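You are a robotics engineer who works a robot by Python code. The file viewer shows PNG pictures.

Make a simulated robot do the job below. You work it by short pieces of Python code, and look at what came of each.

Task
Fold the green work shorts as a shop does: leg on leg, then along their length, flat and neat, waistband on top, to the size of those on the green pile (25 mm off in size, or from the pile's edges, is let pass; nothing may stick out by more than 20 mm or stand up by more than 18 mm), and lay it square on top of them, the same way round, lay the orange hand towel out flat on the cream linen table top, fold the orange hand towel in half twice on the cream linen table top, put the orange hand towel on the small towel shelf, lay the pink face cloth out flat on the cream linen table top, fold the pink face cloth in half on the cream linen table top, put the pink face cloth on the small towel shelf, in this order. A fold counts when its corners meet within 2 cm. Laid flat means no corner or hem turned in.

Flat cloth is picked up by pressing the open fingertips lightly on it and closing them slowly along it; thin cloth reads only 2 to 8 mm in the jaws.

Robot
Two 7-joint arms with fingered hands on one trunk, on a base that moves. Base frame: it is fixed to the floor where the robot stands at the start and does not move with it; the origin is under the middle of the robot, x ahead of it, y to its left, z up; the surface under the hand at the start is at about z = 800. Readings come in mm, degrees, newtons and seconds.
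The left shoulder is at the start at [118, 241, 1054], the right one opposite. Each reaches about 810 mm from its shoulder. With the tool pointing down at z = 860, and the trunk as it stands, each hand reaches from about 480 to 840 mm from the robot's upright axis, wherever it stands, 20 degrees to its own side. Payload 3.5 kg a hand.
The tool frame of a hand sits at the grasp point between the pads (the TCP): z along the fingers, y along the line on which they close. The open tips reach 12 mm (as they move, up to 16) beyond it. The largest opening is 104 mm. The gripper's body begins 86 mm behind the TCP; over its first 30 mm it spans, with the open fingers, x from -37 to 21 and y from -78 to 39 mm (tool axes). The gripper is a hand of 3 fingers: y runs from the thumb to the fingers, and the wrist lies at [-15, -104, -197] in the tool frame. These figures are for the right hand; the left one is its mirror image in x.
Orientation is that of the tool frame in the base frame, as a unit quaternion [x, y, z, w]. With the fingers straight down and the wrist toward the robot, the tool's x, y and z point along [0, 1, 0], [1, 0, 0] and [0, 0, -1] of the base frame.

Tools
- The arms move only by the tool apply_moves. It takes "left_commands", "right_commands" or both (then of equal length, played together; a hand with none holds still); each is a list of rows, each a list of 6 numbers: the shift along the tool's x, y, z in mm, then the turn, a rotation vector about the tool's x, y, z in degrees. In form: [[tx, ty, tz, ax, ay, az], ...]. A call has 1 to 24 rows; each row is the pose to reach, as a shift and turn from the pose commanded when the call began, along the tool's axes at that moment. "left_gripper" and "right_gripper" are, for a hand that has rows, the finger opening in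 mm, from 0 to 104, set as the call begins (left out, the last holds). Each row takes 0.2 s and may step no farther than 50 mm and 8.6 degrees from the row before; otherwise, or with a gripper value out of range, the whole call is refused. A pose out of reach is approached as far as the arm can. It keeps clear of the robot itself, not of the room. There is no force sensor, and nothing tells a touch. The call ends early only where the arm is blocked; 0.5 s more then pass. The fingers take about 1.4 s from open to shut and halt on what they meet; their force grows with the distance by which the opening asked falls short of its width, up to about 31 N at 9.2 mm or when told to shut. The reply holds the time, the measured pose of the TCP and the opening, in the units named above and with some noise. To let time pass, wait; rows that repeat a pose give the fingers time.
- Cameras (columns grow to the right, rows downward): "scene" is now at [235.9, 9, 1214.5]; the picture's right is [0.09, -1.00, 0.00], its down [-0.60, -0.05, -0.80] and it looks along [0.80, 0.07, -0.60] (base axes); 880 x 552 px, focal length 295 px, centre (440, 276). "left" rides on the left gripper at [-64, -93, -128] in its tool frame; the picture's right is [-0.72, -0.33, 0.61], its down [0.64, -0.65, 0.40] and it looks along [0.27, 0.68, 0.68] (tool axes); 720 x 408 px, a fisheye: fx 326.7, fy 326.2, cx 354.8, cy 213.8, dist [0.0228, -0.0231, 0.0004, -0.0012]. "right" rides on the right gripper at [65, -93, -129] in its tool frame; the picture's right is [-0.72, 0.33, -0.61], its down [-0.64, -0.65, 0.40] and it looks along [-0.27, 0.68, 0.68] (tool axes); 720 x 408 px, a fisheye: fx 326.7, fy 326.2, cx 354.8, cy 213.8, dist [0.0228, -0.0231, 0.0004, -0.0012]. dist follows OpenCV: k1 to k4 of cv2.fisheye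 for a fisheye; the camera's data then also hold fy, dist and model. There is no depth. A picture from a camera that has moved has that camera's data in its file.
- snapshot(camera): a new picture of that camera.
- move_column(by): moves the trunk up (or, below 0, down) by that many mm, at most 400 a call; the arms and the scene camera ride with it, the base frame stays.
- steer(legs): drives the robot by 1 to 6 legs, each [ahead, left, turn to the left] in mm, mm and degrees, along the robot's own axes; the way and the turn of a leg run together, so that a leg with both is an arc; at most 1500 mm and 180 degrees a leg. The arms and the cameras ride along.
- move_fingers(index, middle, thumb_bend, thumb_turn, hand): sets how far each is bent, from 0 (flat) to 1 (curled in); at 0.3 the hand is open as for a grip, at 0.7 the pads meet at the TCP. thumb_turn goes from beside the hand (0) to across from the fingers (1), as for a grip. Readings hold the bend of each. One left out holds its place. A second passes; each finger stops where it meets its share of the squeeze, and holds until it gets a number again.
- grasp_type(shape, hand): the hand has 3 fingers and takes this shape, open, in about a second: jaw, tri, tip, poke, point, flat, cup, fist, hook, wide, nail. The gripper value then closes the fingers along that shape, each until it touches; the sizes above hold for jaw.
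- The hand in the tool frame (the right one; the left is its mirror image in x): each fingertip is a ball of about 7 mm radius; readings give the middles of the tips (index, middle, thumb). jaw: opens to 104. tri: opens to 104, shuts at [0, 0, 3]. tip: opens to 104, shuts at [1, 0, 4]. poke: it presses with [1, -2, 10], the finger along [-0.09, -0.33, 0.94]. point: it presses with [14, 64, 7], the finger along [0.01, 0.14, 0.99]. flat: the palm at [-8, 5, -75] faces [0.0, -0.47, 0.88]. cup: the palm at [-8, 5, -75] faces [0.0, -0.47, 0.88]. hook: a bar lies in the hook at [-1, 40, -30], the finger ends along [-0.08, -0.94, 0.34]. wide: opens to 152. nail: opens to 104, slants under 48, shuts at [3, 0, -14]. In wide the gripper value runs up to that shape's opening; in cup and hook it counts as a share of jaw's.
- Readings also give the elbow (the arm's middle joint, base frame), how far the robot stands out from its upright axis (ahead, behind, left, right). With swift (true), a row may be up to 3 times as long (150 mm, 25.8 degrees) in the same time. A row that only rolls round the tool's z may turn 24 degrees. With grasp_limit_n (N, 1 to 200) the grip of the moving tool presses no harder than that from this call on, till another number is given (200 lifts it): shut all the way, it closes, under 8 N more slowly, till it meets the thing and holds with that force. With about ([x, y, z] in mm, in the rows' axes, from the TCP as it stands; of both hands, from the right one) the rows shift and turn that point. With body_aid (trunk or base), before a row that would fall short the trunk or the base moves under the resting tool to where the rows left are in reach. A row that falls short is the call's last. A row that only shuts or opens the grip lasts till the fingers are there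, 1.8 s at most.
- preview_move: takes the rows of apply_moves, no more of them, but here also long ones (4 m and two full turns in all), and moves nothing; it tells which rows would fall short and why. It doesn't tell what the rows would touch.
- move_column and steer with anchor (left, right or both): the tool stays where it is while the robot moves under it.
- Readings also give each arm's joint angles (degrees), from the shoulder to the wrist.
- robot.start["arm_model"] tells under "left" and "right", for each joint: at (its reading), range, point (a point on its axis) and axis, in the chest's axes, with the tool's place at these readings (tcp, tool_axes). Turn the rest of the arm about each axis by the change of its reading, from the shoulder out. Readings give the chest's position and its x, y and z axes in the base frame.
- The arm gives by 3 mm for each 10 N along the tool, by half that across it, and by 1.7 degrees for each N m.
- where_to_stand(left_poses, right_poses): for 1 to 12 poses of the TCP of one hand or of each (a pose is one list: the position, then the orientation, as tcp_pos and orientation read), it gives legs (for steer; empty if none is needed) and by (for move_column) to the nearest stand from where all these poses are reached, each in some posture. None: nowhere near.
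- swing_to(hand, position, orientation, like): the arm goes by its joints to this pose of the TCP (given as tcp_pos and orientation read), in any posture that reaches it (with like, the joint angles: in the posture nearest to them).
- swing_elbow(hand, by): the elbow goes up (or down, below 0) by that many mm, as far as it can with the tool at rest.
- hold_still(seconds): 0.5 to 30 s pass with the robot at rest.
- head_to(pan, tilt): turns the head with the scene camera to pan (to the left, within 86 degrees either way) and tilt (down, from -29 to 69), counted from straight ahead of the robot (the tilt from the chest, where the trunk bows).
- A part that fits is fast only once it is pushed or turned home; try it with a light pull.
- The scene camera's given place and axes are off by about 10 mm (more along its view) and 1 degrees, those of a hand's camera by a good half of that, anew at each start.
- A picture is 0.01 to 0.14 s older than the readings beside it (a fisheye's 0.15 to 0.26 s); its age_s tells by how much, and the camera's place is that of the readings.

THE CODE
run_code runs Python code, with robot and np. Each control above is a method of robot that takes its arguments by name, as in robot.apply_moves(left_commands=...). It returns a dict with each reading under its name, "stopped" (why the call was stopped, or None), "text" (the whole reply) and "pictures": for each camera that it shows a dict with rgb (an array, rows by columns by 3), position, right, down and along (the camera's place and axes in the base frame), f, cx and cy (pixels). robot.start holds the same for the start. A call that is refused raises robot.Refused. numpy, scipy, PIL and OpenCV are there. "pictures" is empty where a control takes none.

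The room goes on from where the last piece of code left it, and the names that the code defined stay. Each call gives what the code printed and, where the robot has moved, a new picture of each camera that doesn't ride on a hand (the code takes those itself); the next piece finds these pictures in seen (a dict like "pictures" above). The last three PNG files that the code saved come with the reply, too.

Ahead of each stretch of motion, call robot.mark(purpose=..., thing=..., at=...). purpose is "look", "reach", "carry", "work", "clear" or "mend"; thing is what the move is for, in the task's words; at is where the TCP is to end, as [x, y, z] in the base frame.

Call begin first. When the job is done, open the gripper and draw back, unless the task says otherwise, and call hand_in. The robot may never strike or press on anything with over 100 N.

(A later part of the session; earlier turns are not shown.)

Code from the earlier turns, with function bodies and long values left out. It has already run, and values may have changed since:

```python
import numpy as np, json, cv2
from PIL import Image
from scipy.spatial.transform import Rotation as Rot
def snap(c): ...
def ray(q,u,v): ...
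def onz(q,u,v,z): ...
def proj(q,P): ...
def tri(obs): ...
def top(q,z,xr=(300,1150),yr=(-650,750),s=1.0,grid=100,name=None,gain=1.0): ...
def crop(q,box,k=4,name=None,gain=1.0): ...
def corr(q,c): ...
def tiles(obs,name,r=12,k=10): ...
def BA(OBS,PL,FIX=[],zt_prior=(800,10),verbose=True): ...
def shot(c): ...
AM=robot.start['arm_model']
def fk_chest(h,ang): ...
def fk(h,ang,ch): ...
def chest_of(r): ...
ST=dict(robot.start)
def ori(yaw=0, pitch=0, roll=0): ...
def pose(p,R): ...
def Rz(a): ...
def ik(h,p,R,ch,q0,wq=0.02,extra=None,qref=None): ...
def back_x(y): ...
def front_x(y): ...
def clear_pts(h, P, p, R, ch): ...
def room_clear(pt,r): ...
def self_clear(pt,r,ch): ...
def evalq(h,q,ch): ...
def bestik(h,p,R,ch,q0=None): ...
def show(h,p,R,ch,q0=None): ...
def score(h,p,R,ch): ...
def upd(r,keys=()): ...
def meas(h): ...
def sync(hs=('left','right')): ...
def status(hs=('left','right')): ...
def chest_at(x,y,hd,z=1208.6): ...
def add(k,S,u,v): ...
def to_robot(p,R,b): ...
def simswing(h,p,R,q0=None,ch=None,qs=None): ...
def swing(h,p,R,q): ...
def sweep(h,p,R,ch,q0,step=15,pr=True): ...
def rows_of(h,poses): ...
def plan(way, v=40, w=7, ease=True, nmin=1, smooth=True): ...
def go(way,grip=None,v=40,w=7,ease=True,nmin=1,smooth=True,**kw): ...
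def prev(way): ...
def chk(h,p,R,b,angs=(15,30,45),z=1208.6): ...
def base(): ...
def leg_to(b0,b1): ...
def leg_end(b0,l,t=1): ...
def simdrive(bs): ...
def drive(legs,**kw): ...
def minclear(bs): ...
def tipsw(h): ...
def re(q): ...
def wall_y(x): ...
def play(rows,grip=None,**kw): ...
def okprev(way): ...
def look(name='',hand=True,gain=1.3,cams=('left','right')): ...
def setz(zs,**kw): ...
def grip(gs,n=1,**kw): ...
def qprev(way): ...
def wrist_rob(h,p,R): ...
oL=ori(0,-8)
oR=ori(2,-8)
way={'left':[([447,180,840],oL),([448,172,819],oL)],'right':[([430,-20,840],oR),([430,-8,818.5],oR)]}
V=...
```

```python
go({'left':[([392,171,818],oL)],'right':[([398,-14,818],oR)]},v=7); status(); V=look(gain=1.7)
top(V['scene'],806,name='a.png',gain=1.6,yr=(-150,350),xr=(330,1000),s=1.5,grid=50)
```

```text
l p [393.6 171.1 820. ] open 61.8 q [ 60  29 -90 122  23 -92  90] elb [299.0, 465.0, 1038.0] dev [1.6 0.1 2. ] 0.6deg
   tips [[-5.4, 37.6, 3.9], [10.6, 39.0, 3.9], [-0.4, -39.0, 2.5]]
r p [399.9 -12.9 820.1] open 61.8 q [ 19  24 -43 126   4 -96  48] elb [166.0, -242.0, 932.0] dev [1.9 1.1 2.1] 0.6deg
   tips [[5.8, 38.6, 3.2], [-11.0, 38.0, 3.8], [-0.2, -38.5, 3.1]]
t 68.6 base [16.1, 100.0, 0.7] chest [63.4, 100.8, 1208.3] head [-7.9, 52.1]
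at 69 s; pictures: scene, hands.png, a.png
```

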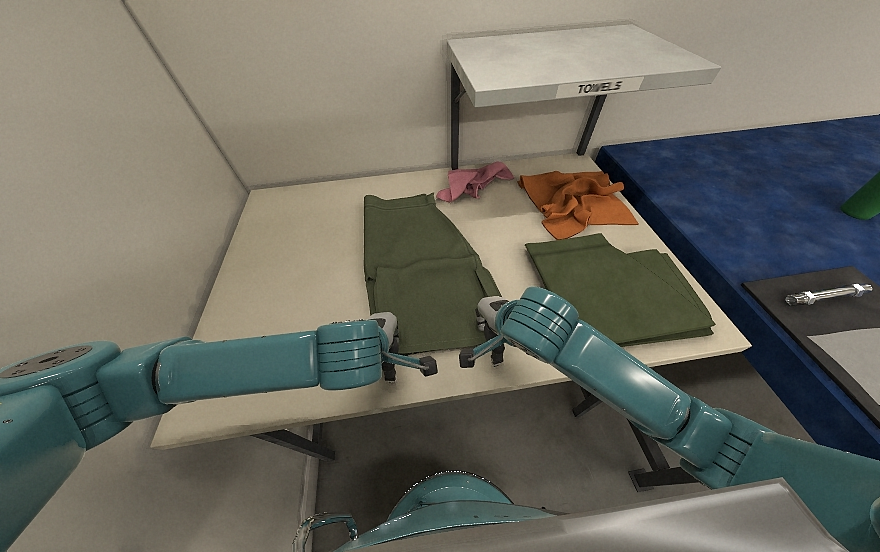

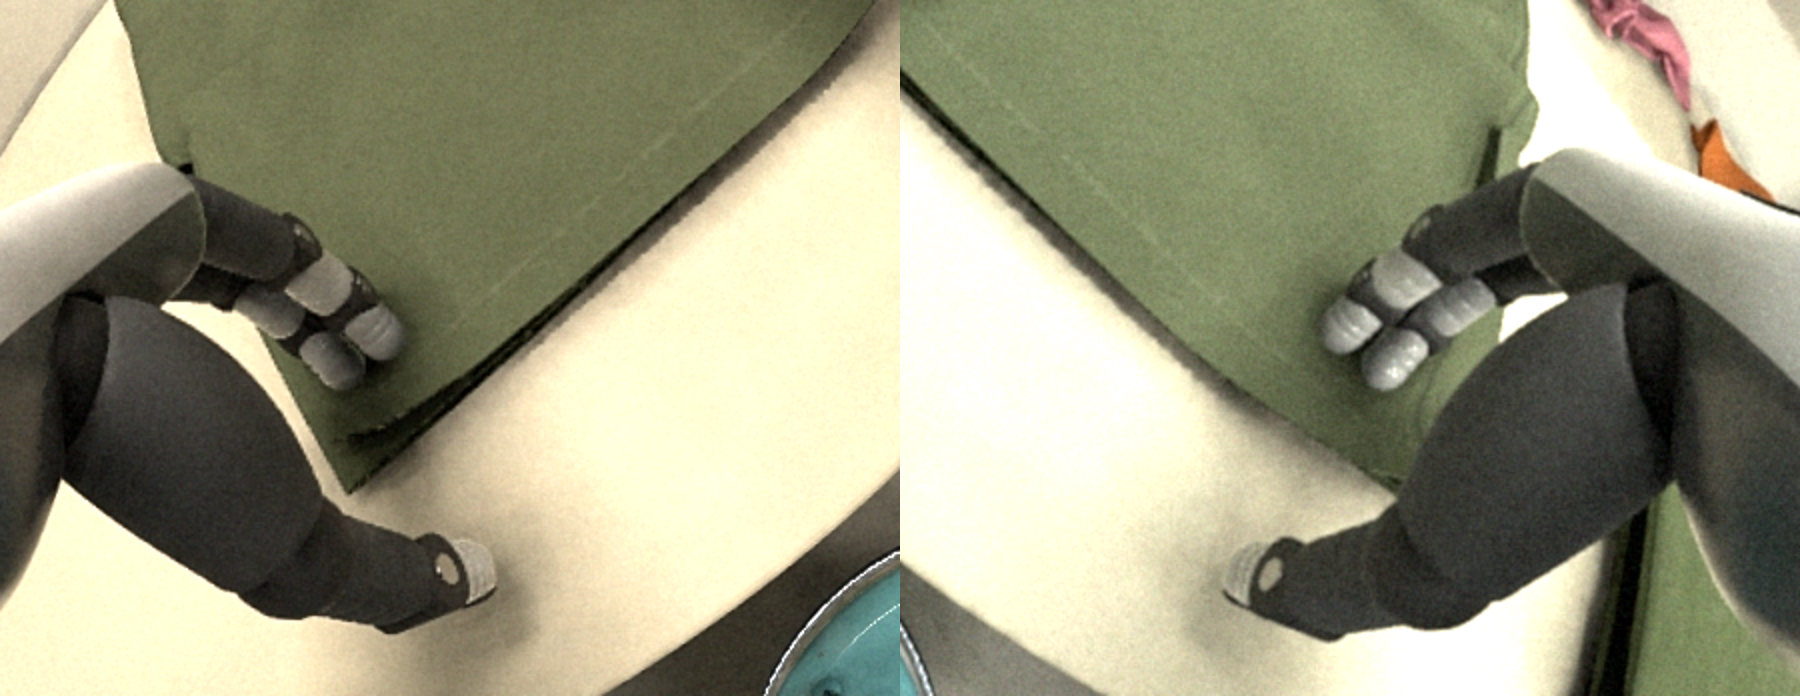

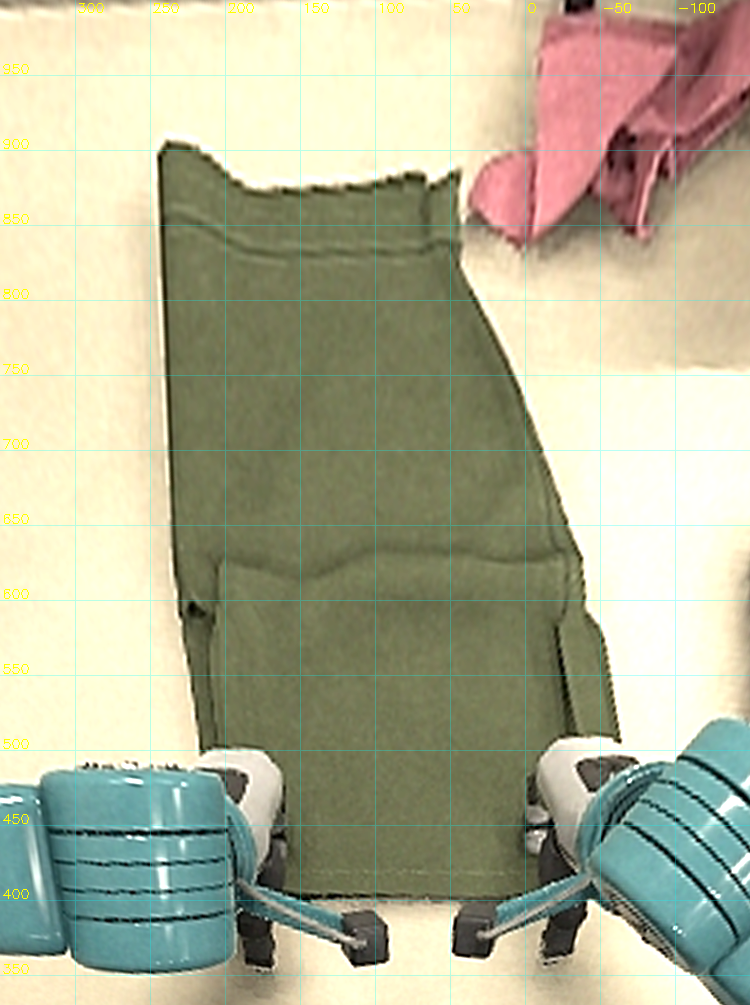

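```python
for b in [(60,40,0),(80,40,0)]:
    print(b)
    for h,p,o in [('left',[612,212,813],(-88,0,0)),('right',[615,-18,813],(92,0,0)),('left',[612,212,813],(-70,0,0)),('right',[615,-18,813],(72,0,0))]:
        print(h,p,o); chk(h,p,ori(*o),b,angs=(30,60,90))
b=(40,-290,0)
for h,p,o in [('left',[670,-170,1090],(-80,30,15)),('right',[675,-420,1090],(84,30,-15)),('left',[372,-185,840],(-88,30,0)),('right',[378,-425,840],(92,30,0))]:
    print(h,p,o); chk(h,p,ori(*o),b,angs=(30,60,90))
```

```text
(60, 40, 0)
left [612, 212, 813] (-88, 0, 0)
   30 [ 51  16 -24  57  64 -87 -77] [ 346  353 1012] {'table': 63, 'lim': 28}
   60 [ 60  27 -54  57  89 -72 -74] [ 358  396 1050] {'table': 63, 'lim': 42}
   90 [ 75  31 -88  57 117 -58 -78] [ 378  413 1103] {'table': 63, 'lim': 46}
right [615, -18, 813] (92, 0, 0)
   30 [ 56   5 -33  50  63 -80 -73] [ 369 -211 1026] {'table': 63, 'lim': 28}
   60 [ 65  13 -62  50  89 -68 -70] [ 387 -244 1059] {'table': 63, 'lim': 36}
   90 [ 77  16 -93  50 118 -55 -73] [ 405 -254 1104] {'table': 63, 'lim': 38}
left [612, 212, 813] (-70, 0, 0)
   30 [ 43  19 -22  71  59 -79 -57] [316 367 987] {'table': 63, 'lim': 35}
   60 [ 54  32 -52  71  81 -62 -50] [ 333  422 1036] {'table': 63, 'lim': 52}
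   90 [ 73  38 -88  71 105 -44 -51] [ 359  443 1103] {'table': 63, 'lim': 58}
right [615, -18, 813] (72, 0, 0)
   30 [ 48   9 -33  67  55 -73 -48] [ 340 -233  995] {'table': 63, 'lim': 32}
   60 [ 60  20 -62  67  76 -57 -40] [ 367 -279 1041] {'table': 63, 'lim': 42}
   90 [ 77  23 -94  67 101 -40 -40] [ 395 -292 1103] {'table': 63, 'lim': 46}
(80, 40, 0)
left [612, 212, 813] (-88, 0, 0)
   30 [ 46  18 -23  66  64 -88 -74] [348 363 996] {'table': 63, 'lim': 26}
   60 [ 56  30 -53  66  88 -72 -70] [ 362  413 1041] {'table': 63, 'lim': 43}
   90 [ 74  36 -88  66 114 -55 -73] [ 386  433 1103] {'table': 63, 'lim': 49}
right [615, -18, 813] (92, 0, 0)
   30 [ 52   7 -33  60  62 -82 -69] [ 373 -224 1008] {'table': 63, 'lim': 30}
   60 [ 62  17 -62  60  87 -67 -64] [ 396 -265 1048] {'table': 63, 'lim': 40}
   90 [ 77  20 -93  60 114 -52 -68] [ 420 -277 1103] {'table': 63, 'lim': 43}
left [612, 212, 813] (-70, 0, 0)
   30 [ 39  20 -21  78  58 -80 -54] [319 374 976] {'table': 63, 'lim': 34}
   60 [ 51  35 -50  78  78 -62 -47] [ 338  434 1029] {'table': 63, 'lim': 52}
   90 [ 72  41 -88  78 101 -43 -47] [ 368  458 1103] {'table': 63, 'lim': 59}
right [615, -18, 813] (72, 0, 0)
   30 [ 45  11 -33  74  53 -74 -45] [ 346 -242  983] {'table': 63, 'lim': 33}
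   60 [ 58  23 -62  74  73 -57 -36] [ 377 -293 1033] {'table': 63, 'lim': 45}
   90 [ 76  26 -94  74  95 -39 -33] [ 409 -308 1103] {'table': 63, 'lim': 49}
left [670, -170, 1090] (-80, 30, 15)
   30 [ 69  21 -23  65  91 -79 -68] [ 369   49 1093] {'shelf': 43, 'lim': 36}
   60 [ 79  33 -54  65 118 -63 -73] [ 363   97 1141] {'shelf': 43, 'lim': 46}
   90 [ 98  38 -90  65 151 -51 -86] [ 360  114 1207] {'shelf': 43, 'lim': 13}
right [675, -420, 1090] (84, 30, -15)
   30 [ 73  20 -24  56  95 -83 -75] [ 377 -625 1111] {'shelf': 47, 'lim': 31}
   60 [ 82  31 -55  56 122 -69 -80] [ 371 -665 1152] {'shelf': 47, 'lim': 41}
   90 [ 97  35 -90  56 154 -60 -92] [ 369 -680 1207] {'shelf': 47, 'lim': 10}
left [372, -185, 840] (-88, 30, 0)
   30 [  2  23  -7 112  86 -80 -72] [109  65 926] {'table': 67, 'lim': 32}
   60 [ 12  46 -31 112 103 -54 -74] [147 156 987] {'table': 67, 'lim': 32}
   90 [ 43  60 -75 112 132 -31 -91] [ 213  199 1071] {'table': 67, 'lim': 32}
right [378, -425, 840] (92, 30, 0)
   30 [  5  23  -3 107  89 -88 -76] [ 124 -647  927] {'table': 67, 'lim': 26}
   60 [ 12  45 -26 107 107 -64 -80] [ 150 -736  988] {'table': 67, 'lim': 37}
   90 [ 41  61 -69 107 134 -42 -96] [ 207 -782 1072] {'table': 67, 'lim': 29}
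at 69 s; pictures: none, as the robot has not moved
```

```python
robot.mark(purpose='reach',thing='green work shorts, ends of the fold line',at=[612,212,813])
way={'left':[([398,173,845],ori(-5,-6)),([480,235,885],ori(-45,0)),([546,280,885],ori(-85,0))],'right':[([403,-14,845],ori(7,-6)),([480,0,885],ori(48,0)),([546,25,885],ori(90,0))]}
if okprev(way):
    go(way,grip={'left':50,'right':50},v=40); status()
    drive([leg_to(base(),(72,40,1))]); status(); V=look(hand=False)
    top(V['scene'],806,name='a.png',gain=1.6,yr=(-150,350),xr=(330,1000),s=1.5,grid=50)
    crop(V['left'],(0,0,720,408),2,'b.png',1.7); crop(V['right'],(0,0,720,408),2,'c.png',1.5)
```

```text
STOPPED stopped in row 9 (left hand): the arm was blocked; the commanded pose is now the measured one
NOTE ['stopped in row 9 (left hand): the arm was blocked; the commanded pose is now the measured one']
SHORT/STOP {'left': array([-72.2, -52.7,  -0.1]), 'right': array([-70.7, -27.3,  -0.3])}
Traceback (most recent call last):
  File "code56", line 5, in <module>
    go(way,grip={'left':50,'right':50},v=40); status()
    ~~^^^^^^^^^^^^^^^^^^^^^^^^^^^^^^^^^^^^^^
  File "code20", line 47, in go
    return play(plan(way,v,w,ease,nmin,smooth),grip,**kw)
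  File "code32", line 20, in play
    print('SHORT/STOP',{h:(meas(h)[0]-CMD[h][0]).round(1) for h in hs}); sync(hs); raise RuntimeError('move ended short')
                                                                                   ^^^^^^^^^^^^^^^^^^^^^^^^^^^^^^^^^^^^^^
RuntimeError: move ended short
at 71 s; pictures: scene
```

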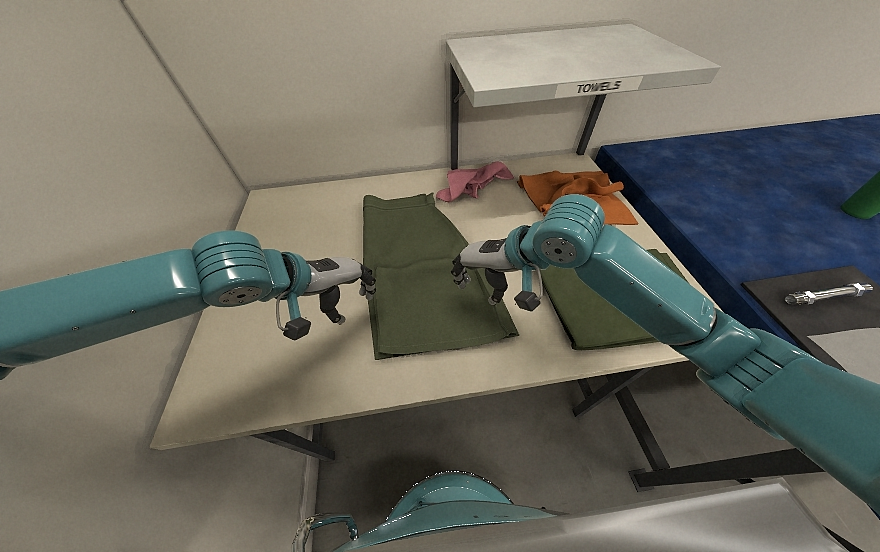

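```python
status(); print(ST['stands out'], wall_y(ST['left_elbow'][0])); print(evalq('left',np.array(ST['left_joint angles']),chest_of(ST)))
V=look(hand=False); top(V['scene'],806,name='a.png',gain=1.6,yr=(-150,350),xr=(330,1000),s=1.5,grid=50)
crop(V['left'],(0,0,720,408),2,'b.png',1.7); crop(V['right'],(0,0,720,408),2,'c.png',1.5)
```

```text
l p [473.8 227.3 884.9] open 49.8 q [ 76  49 -89 117  52 -51  34] elb [281.0, 554.0, 1127.0] dev [0. 0. 0.] 0.0deg
   tips [[-5.5, 32.7, 3.9], [10.6, 32.5, 3.6], [0.5, -32.1, 3.4]]
r p [475.3  -2.3 884.7] open 49.2 q [ 36  32 -39 117  42 -78   7] elb [239.0, -281.0, 985.0] dev [0. 0. 0.] 0.0deg
   tips [[5.7, 32.3, 4.4], [-10.7, 31.9, 3.8], [0.5, -32.8, 3.1]]
t 70.8 base [16.0, 99.9, 0.7] chest [63.5, 98.6, 1208.2] head [-7.9, 52.1]
[520.0, 240.0, 510.0, 460.0] 585.52
{'wall': np.float64(-18.493235473048344), 'back': np.float64(502.2135426578211), 'table': np.float64(135.09450206865654), 'shelf': np.float64(355.3138686294235), 'self': np.float64(185.11253194851437), 'lim': np.float64(27.200000000000003)}
at 71 s; pictures: a.png, b.png, c.png
```

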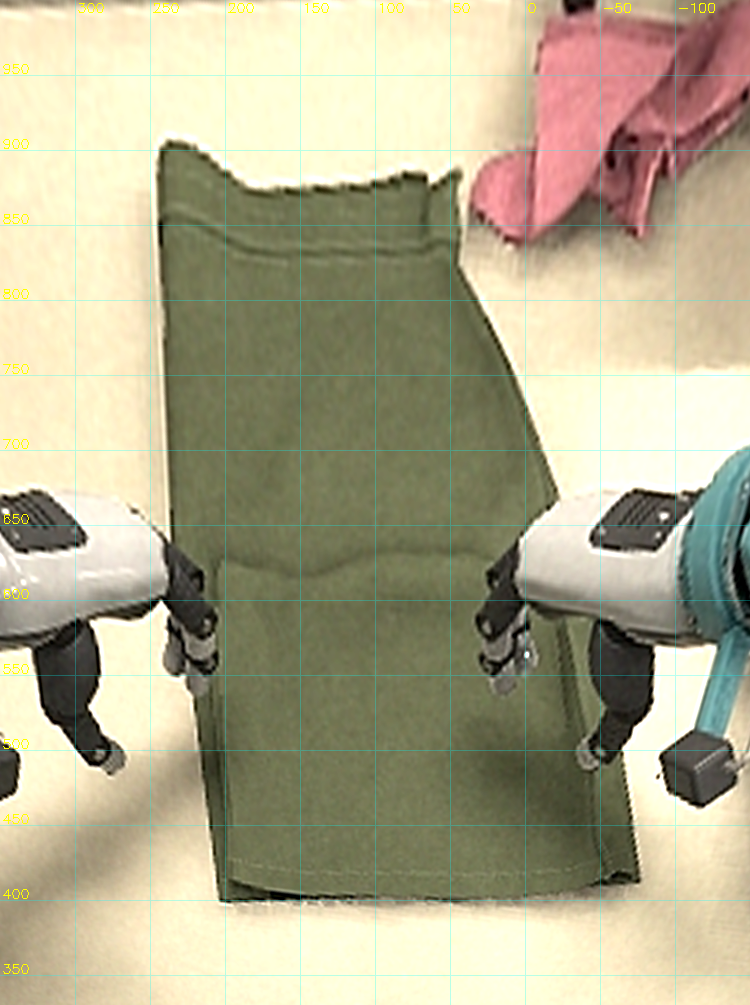

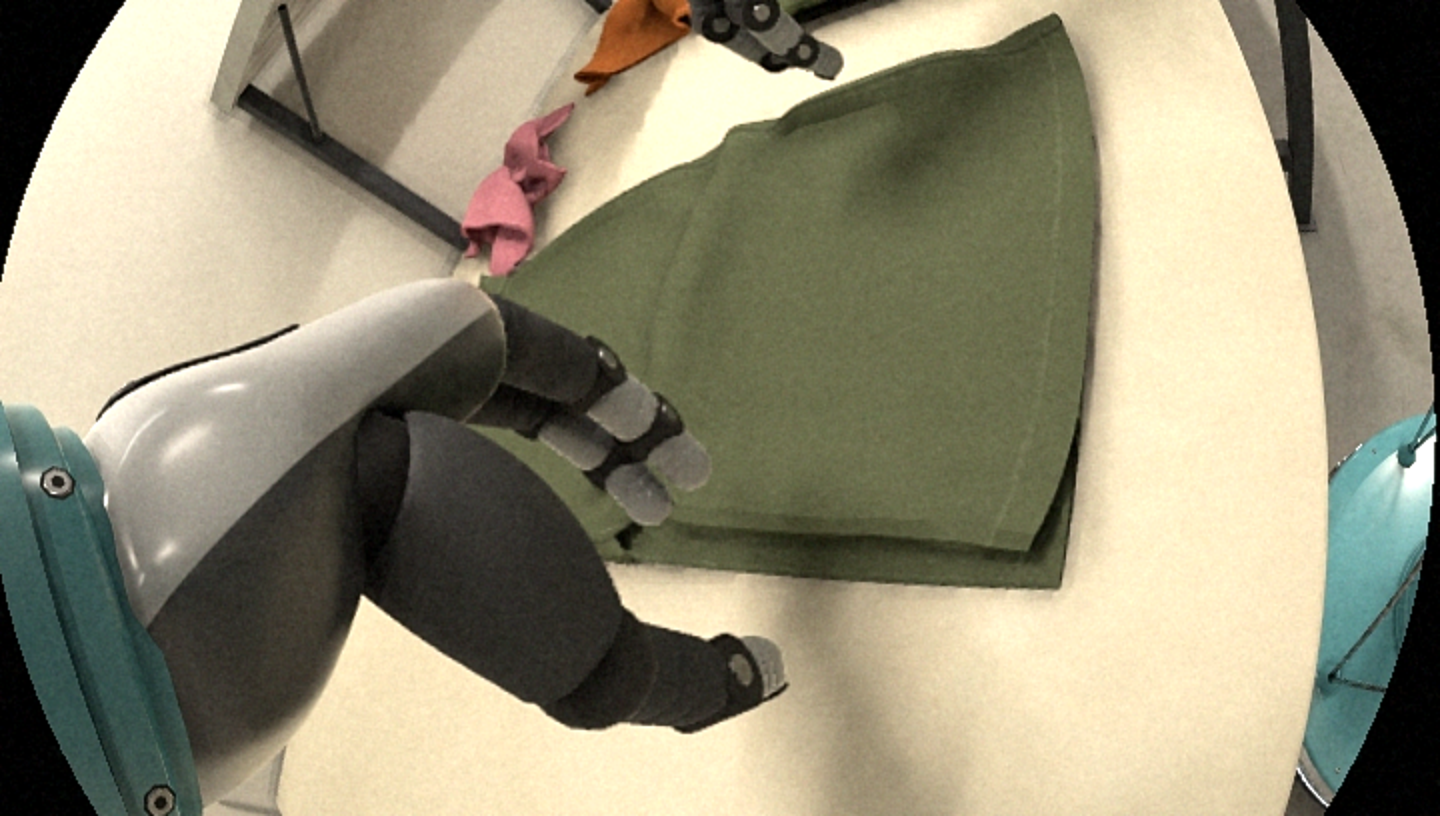

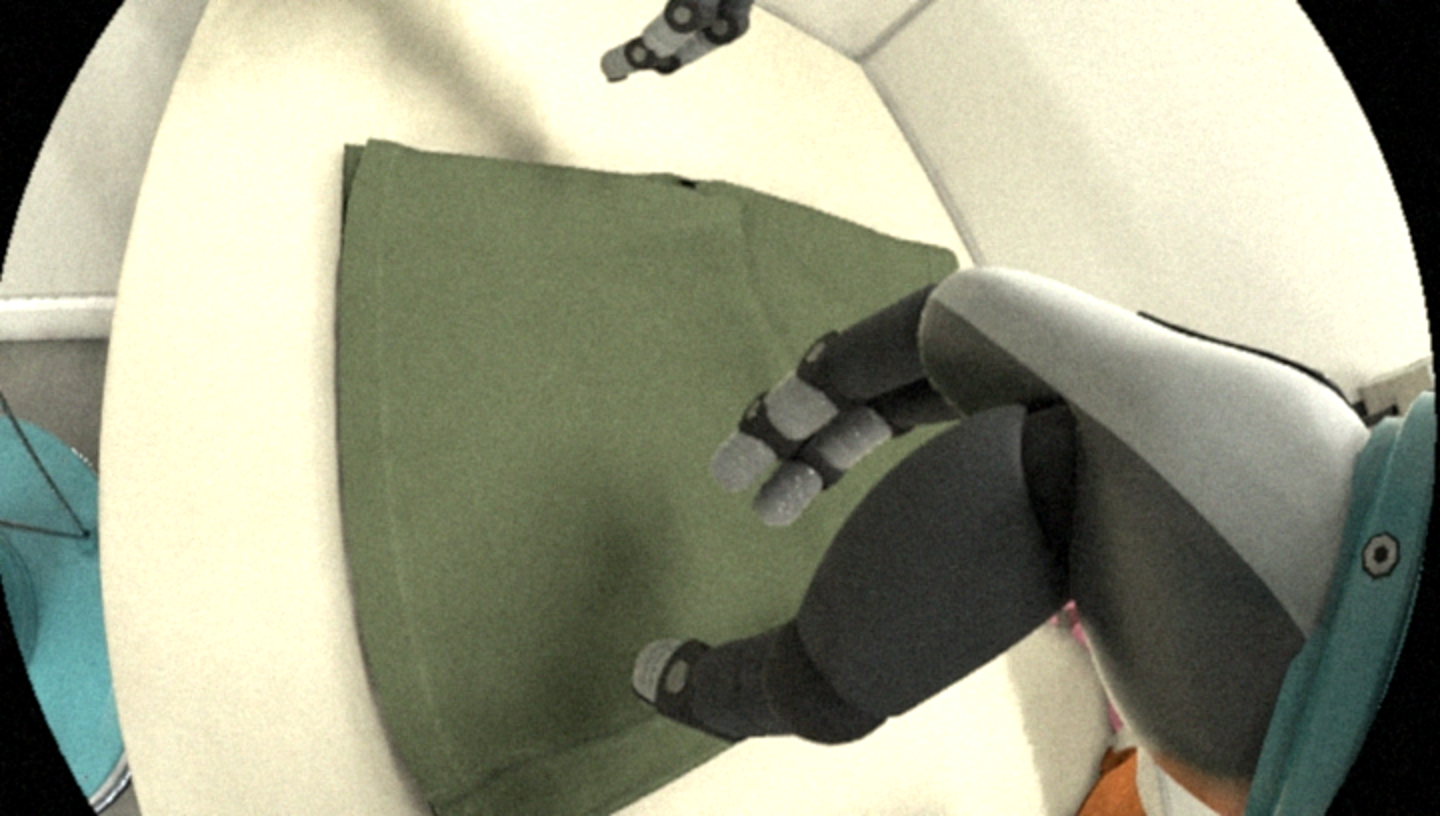

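```python
def simarm(h,poses,ch=None,q=None):
    ch=ch or chest_of(ST); q=np.array(ST[h+'_joint angles'],float) if q is None else q.copy(); m={}; qs=[]
    lo,hi=np.array(AM[h]['range']).T
    # constant model offset
    for p,R in poses:
        for it in range(6):
            pp,RR,P,A=fk(h,q,ch); e=np.r_[p-pp,Rot.from_matrix(R@RR.T).as_rotvec()*200]
            J=np.vstack([np.cross(A,pp-P).T,A.T*200]); w=np.ones(7)
            for _ in range(3):
                Jw=J*w; dq=w*(Jw.T@np.linalg.solve(Jw@Jw.T+4*np.eye(6),e)); qn=q+np.degrees(dq)
                bad=((qn>hi)|(qn<lo))&(w>0)
                if not bad.any(): break
                w[bad]=0
            q=np.clip(qn,lo,hi)
        ev=evalq(h,q,ch); qs.append(q.copy())
        for k,v in ev.items(): m[k]=min(m.get(k,1e9),v)
    return m,q,fk(h,q,ch)[2][3]
def go(way,grip=None,v=40,w=7,ease=True,nmin=1,smooth=True,margin=30,**kw):
    rows=plan(way,v,w,ease,nmin,smooth)
    for h in rows:
        m,q,E=simarm(h,rows[h])
        bad={k:int(x) for k,x in m.items() if k in('wall','back','shelf') and x<margin}
        if bad: print('UNSAFE',h,bad,E.round()); raise RuntimeError('path too near the room')
    return play(rows,grip,**kw)
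robot.mark(purpose='mend',thing='left elbow off the wall',at=[530,157,885])
drive([leg_to(base(),(72,25,1))]); status(['left'])
r=upd(robot.swing_elbow(hand='left',by=-140.)); status()
```

```text
l p [529.5 158.1 884. ] open 49.8 q [ 76  49 -89 117  52 -51  34] elb [334.0, 482.0, 1127.0] dev [0. 0. 0.] 0.0deg
   tips [[-5.5, 32.7, 3.9], [10.6, 32.5, 3.6], [0.5, -32.1, 3.4]]
t 72.2 base [75.2, 27.6, 1.4] chest [120.4, 26.9, 1208.2] head [-7.9, 52.1]
l p [529.3 158.1 884. ] open 49.8 q [ 36  34 -38 117  44 -77   8] elb [278.0, 425.1, 990.0] dev [-0.2  0.   0. ] 0.3deg
   tips [[-5.5, 32.7, 3.9], [10.6, 32.5, 3.6], [0.5, -32.1, 3.4]]
r p [532.8 -71.9 885. ] open 49.2 q [ 36  32 -39 117  42 -78   7] elb [298.0, -354.0, 985.0] dev [0.  0.  0.3] 0.1deg
   tips [[5.7, 32.3, 4.4], [-10.7, 31.9, 3.8], [0.5, -32.8, 3.1]]
t 73.8 base [75.4, 27.2, 1.4] chest [120.2, 26.9, 1208.5] head [-7.9, 52.1]
at 74 s; pictures: scene
```

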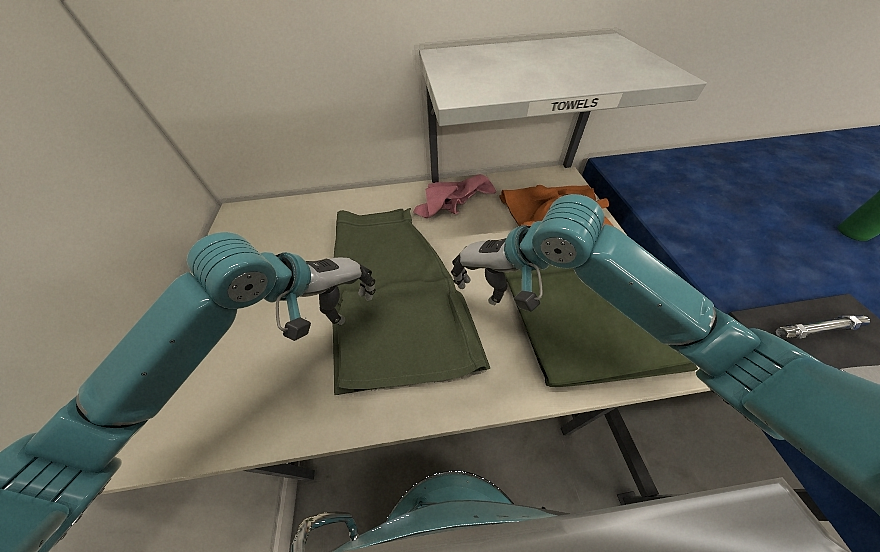

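```python
robot.mark(purpose='reach',thing='green work shorts, ends of the fold line',at=[612,215,813])
way={'left':[([605,228,852],ori(-86,5))],'right':[([608,-38,852],ori(92,5))]}
print(simarm('left',plan(way)['left']))
if okprev(way):
    go(way,v=35); status(); V=look(hand=False)
    top(V['scene'],806,name='a.png',gain=1.6,yr=(-150,350),xr=(330,1000),s=1.5,grid=50)
    crop(V['left'],(0,0,720,408),2,'b.png',1.7); crop(V['right'],(0,0,720,408),2,'c.png',1.5)
```

```text
({'wall': np.float64(94.86597079935166), 'back': np.float64(346.03401351221294), 'table': np.float64(99.91625689971227), 'shelf': np.float64(273.75062425782346), 'self': np.float64(164.8892949017436), 'lim': np.float64(28.809588134692632)}, array([ 52.91025453,  31.01437634, -39.19967164,  68.50959278,
        86.56801485, -79.79245033, -70.75510609]), array([ 338.82289021,  412.22168974, 1034.9737062 ]))
l p [605.  227.8 852.4] open 49.8 q [ 53  31 -38  68  86 -80 -71] elb [339.0, 411.0, 1034.0] dev [ 0.  -0.2  0.4] 0.4deg
   tips [[-5.5, 32.7, 3.9], [10.6, 32.5, 3.6], [0.5, -32.1, 3.4]]
r p [607.9 -37.7 852.5] open 49.2 q [ 55  19 -44  69  79 -76 -63] elb [377.0, -286.0, 1025.0] dev [-0.1  0.3  0.5] 0.4deg
   tips [[5.7, 32.3, 4.4], [-10.7, 31.9, 3.8], [0.5, -32.8, 3.1]]
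t 76.0 base [75.4, 27.2, 1.4] chest [120.2, 27.0, 1208.5] head [-7.9, 52.1]
at 76 s; pictures: scene, a.png, b.png, c.png
```

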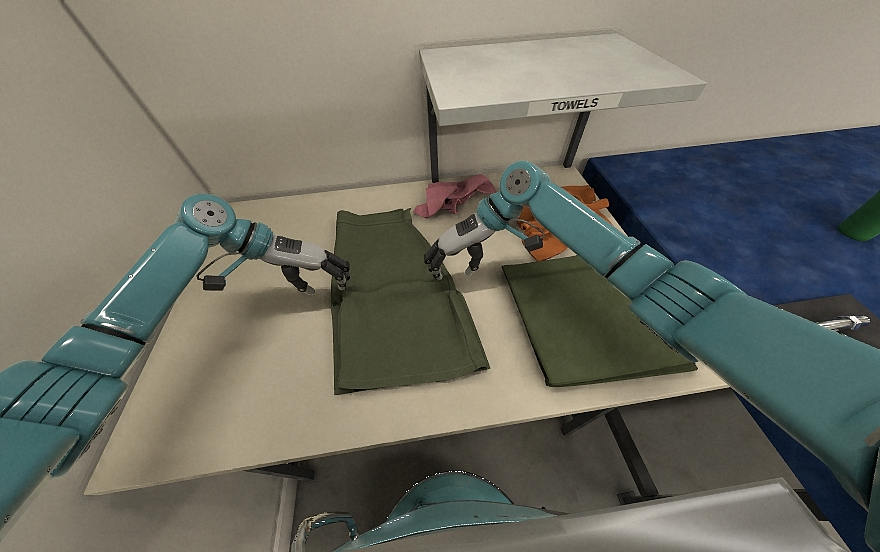

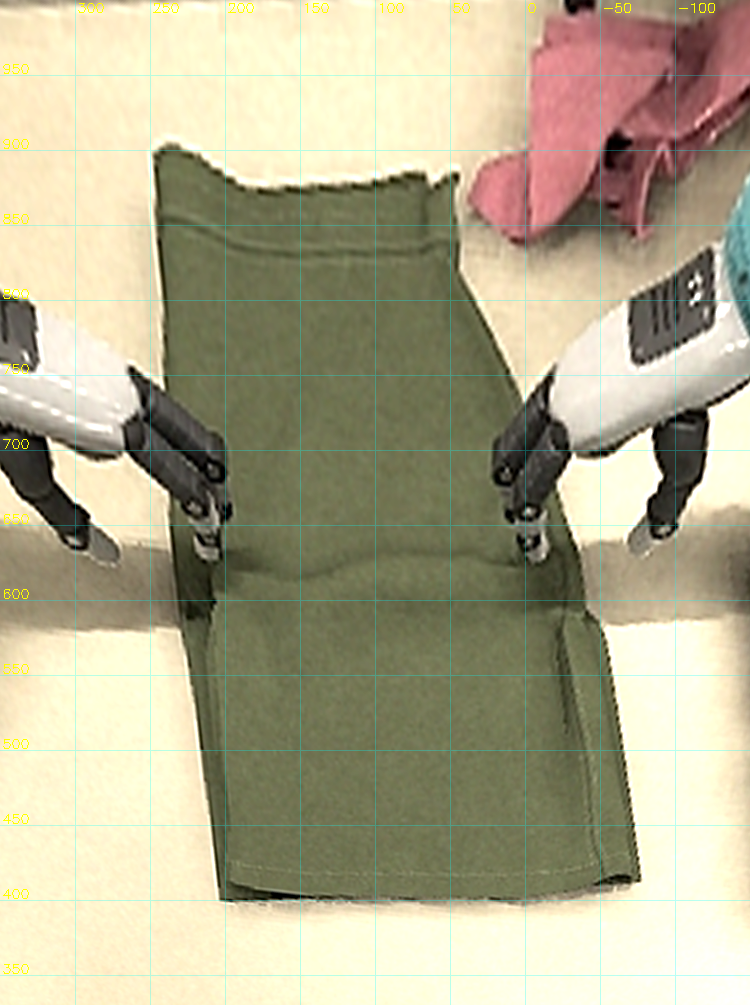

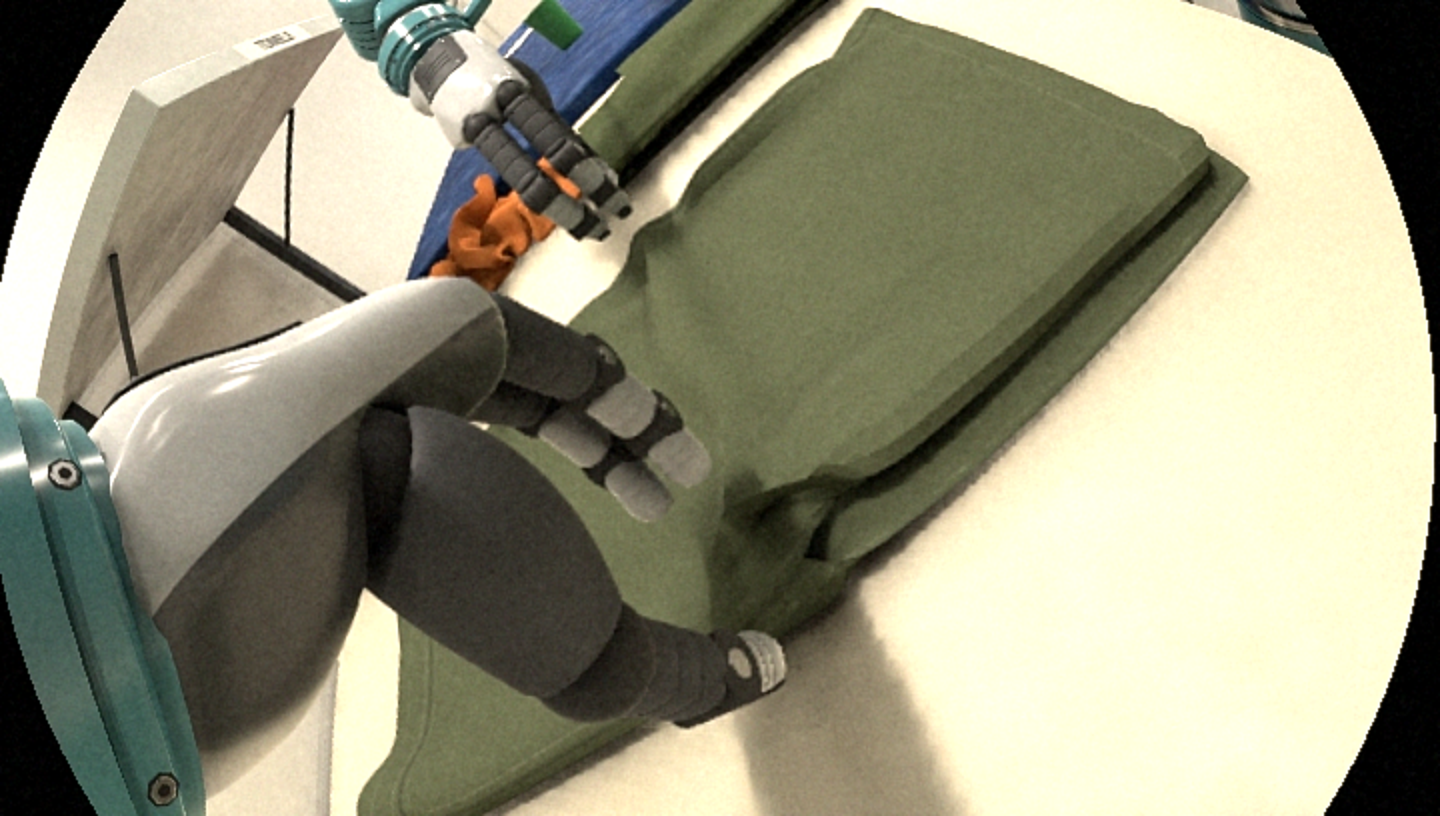

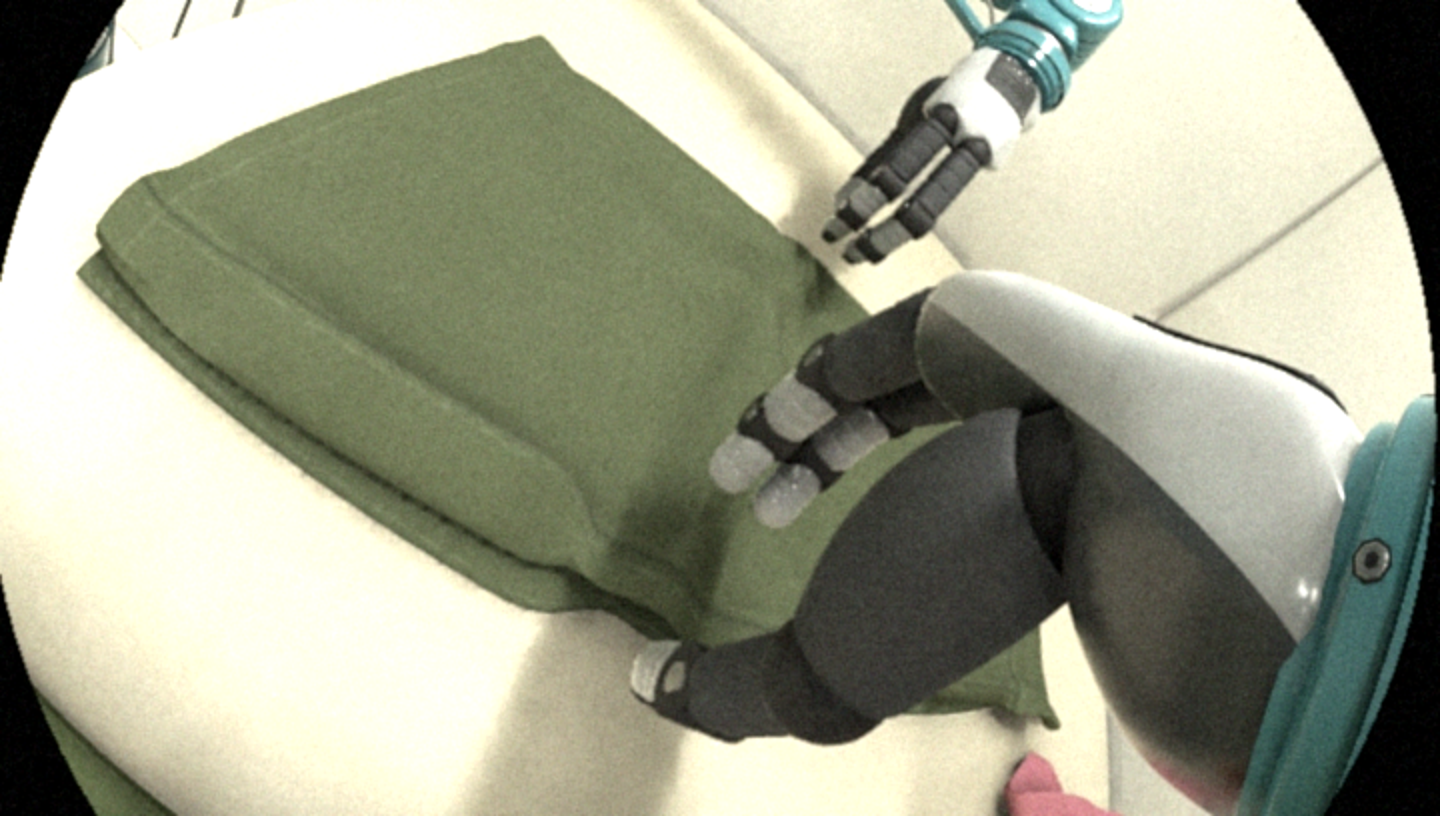

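```python
def pinpose(F,yaw,w,zstack,press=2.5,extra=1.5,zt=800.5,roll=0,maxp=18):
    # F: xy of the finger pair's centre (pinning), thumb on table
    d=w+15.; pit=min(maxp,np.degrees(np.arcsin(min(0.6,(zstack-zt+0.8)/d)))+extra)
    R=ori(yaw,pit,roll); c=np.array([F[0],F[1],zstack+7-press+0.5*d*np.sin(np.radians(extra))])
    return c-R@np.array([0,d/2,3.8]),R
FL,FR=(608,190),(613,4)
pl,Rl=pinpose(FL,-88,37,805); pr_,Rr=pinpose(FR,92,37,805)
way={'left':[(pl+[0,2,16],Rl),(pl,Rl)],'right':[(pr_+[0,-2,16],Rr),(pr_,Rr)]}
go(way,grip={'left':37,'right':37},v=12); status(); print(tipsw('left').round(1),tipsw('right').round(1)); V=look(gain=1.7)
```

```text
l p [607.  216.  814.9] open 37.2 q [ 52  26 -38  59  86 -78 -80] elb [343.0, 390.0, 1024.0] dev [-0.1 -0.3  4.3] 0.2deg
   tips [[-6.1, 25.9, 3.1], [11.1, 26.5, 4.1], [-1.6, -26.1, 3.1]]
r p [614.7 -21.6 815.1] open 37.0 q [ 54  14 -44  58  80 -73 -71] elb [379.0, -261.0, 1019.0] dev [0.8 0.7 4.5] 0.4deg
   tips [[5.7, 25.1, 4.5], [-11.5, 24.8, 4.2], [0.0, -25.3, 3.1]]
t 77.6 base [75.4, 27.2, 1.4] chest [119.0, 26.9, 1208.8] head [-7.9, 52.1]
[[601.8 189.7 815.1]
 [619.1 189.6 814.2]
 [604.5 241.4 808.5]] [[608.2   3.7 813.7]
 [625.4   3.9 814. ]
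 [615.5 -46.3 808.9]]
at 78 s; pictures: scene, hands.png
```

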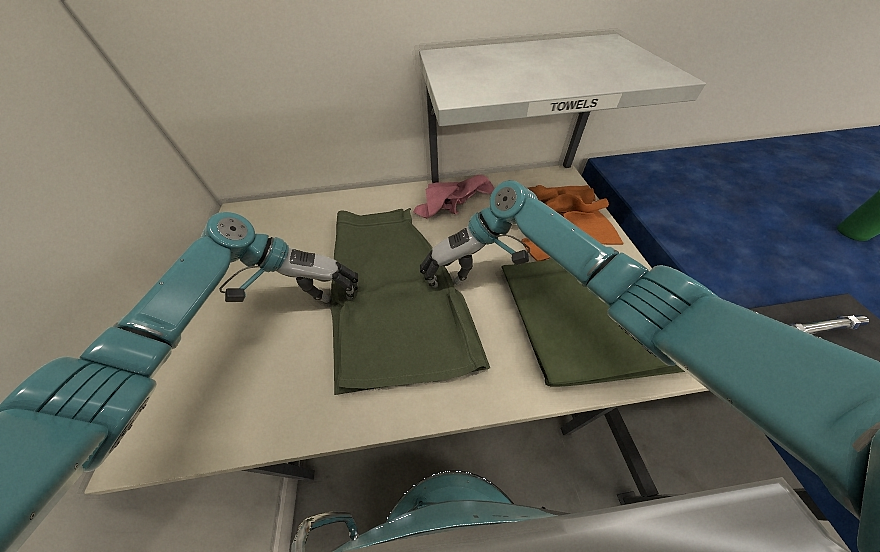

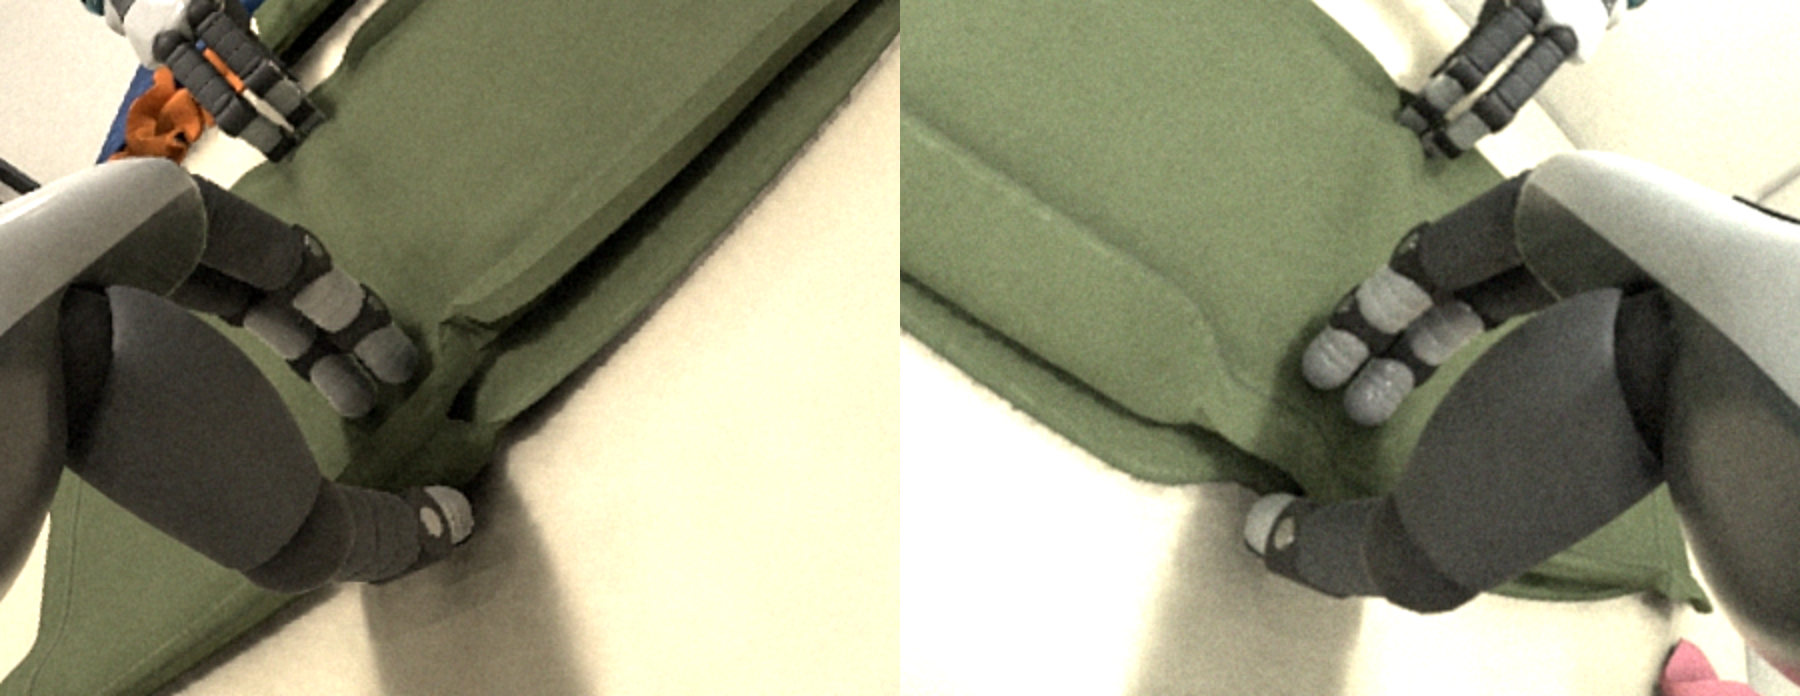

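```python
for w in [29,21]:
    play({'left':[pinpose(FL,-88,w,805,press=1.8,extra=0)],'right':[pinpose(FR,92,w,805,press=1.8,extra=0)]},grip={'left':w,'right':w})
status(); print(tipsw('left').round(1),tipsw('right').round(1)); V=look(gain=1.7)
```

```text
l p [607.7 208.9 813.8] open 18.0 q [ 52  26 -38  59  87 -78 -80] elb [343.0, 387.0, 1022.0] dev [0.3 0.5 2.5] 0.2deg
   tips [[-6.1, 12.4, 3.1], [11.3, 15.4, 4.2], [-0.7, -13.8, 1.9]]
r p [613.3 -13.9 813. ] open 17.8 q [ 54  13 -43  57  80 -72 -72] elb [377.0, -258.0, 1016.0] dev [-0.3  0.5  1.7] 0.2deg
   tips [[6.0, 13.6, 3.3], [-11.3, 13.2, 3.6], [0.8, -10.5, 1.0]]
t 79.1 base [75.4, 27.2, 1.4] chest [119.6, 27.0, 1208.6] head [-7.9, 52.1]
[[602.1 196.  812.6]
 [619.6 193.5 811.9]
 [606.5 222.2 809.9]] [[ 6.068e+02 -2.000e-01  8.118e+02]
 [ 6.241e+02  1.000e-01  8.114e+02]
 [ 6.129e+02 -2.420e+01  8.104e+02]]
at 79 s; pictures: scene, hands.png
```

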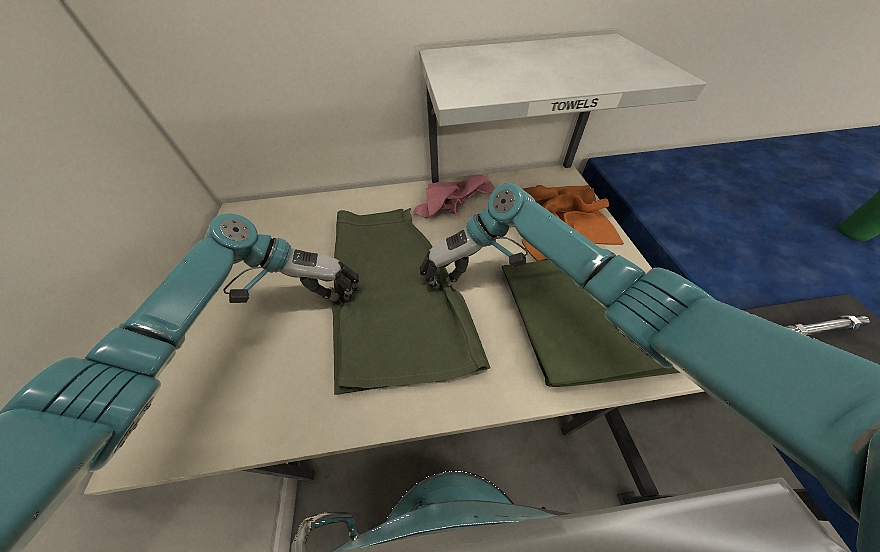

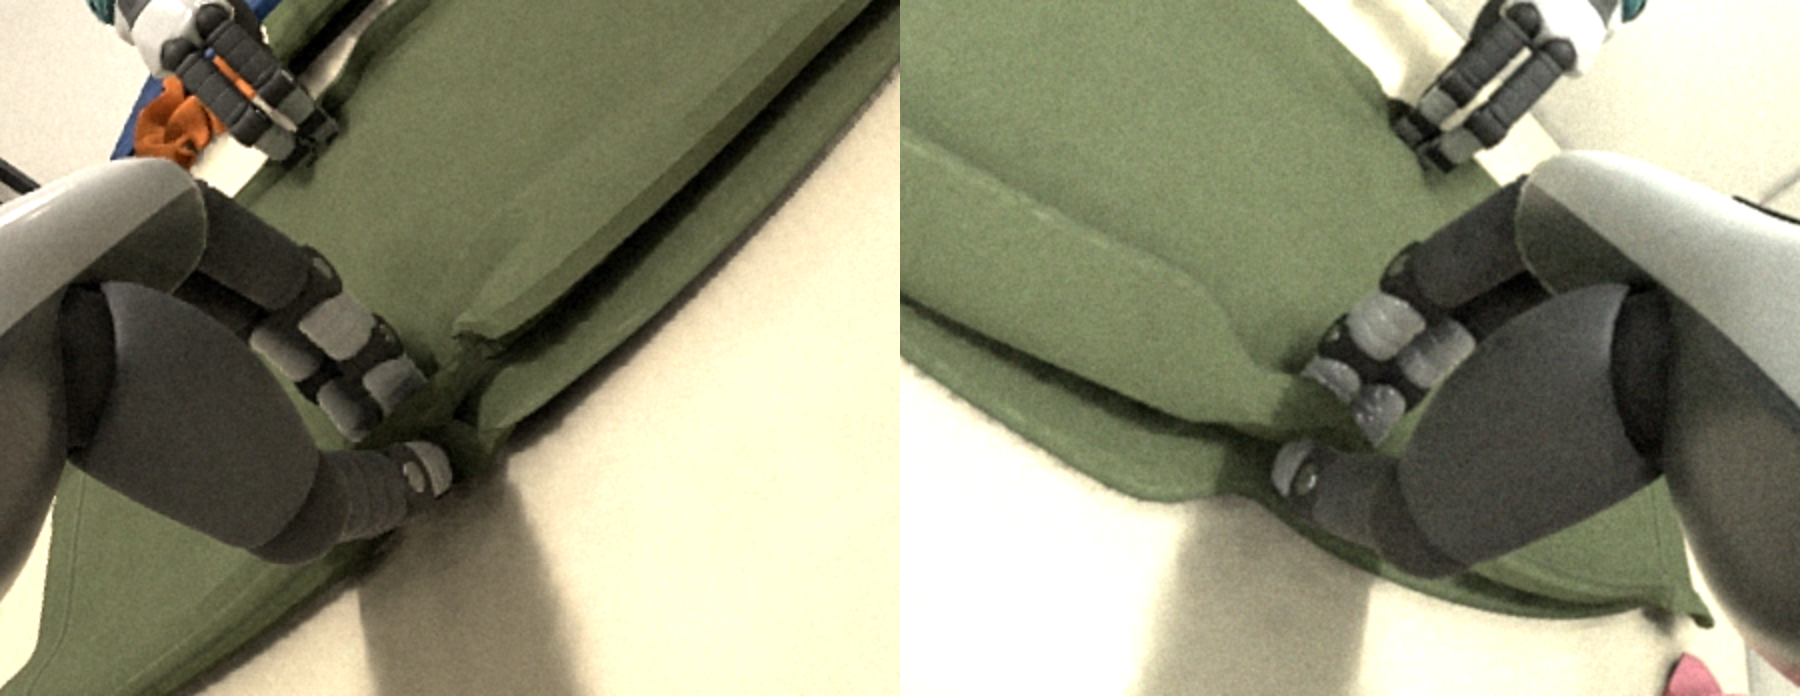

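```python
def scoop(F,yaw,w,zf=806.5,press=3.0,zt=801.,roll=0,curl=None):
    d=w+15.; curl=np.interp(w,[15,25,37],[2,1.2,0]) if curl is None else curl
    pit=np.degrees(np.arcsin(min(0.33,(zf-zt+0.8+curl)/d)))
    R=ori(yaw,pit,roll); c=np.array([F[0],F[1],zf+7-press])
    return c-R@np.array([0,d/2,3.8]),R
FR=(613,5)
p0,R0_=scoop(FR,92,38)
go({'right':[(p0+[0,0,9],R0_)]},grip={'right':38},nmin=2)
go({'right':[(p0,R0_)]}); print(tipsw('right').round(1).tolist())
for w in [30,22]:
    play({'right':[scoop(FR,92,w)]},grip={'right':w}); print(ST['right_opening'],tipsw('right').round(1).tolist())
status(); V=look(gain=1.7)
```

```text
[[607.1, 3.9, 814.1], [623.7, 5.2, 814.5], [613.8, -48.6, 809.1]]
27.0 [[608.5, -4.2, 813.0], [623.4, -0.7, 813.6], [611.8, -21.2, 814.2]]
15.5 [[606.7, -1.8, 812.8], [623.6, 0.2, 813.6], [612.1, -22.2, 809.7]]
l p [607.4 208.3 814.1] open 17.0 q [ 51  26 -38  59  87 -78 -80] elb [343.0, 387.0, 1021.0] dev [ 0.  -0.1  2.8] 0.2deg
   tips [[-6.0, 13.6, 4.0], [11.3, 15.4, 4.2], [0.3, -14.4, 2.5]]
r p [613.2 -14.3 813.3] open 15.5 q [ 53  13 -41  56  83 -72 -75] elb [375.0, -258.0, 1014.0] dev [-0.5 -0.4  3. ] 0.1deg
   tips [[6.1, 12.3, 3.1], [-10.9, 13.9, 2.6], [1.4, -8.4, 1.9]]
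t 82.1 base [75.4, 27.2, 1.4] chest [119.2, 26.9, 1208.6] head [-7.9, 52.1]
at 82 s; pictures: scene, hands.png
```

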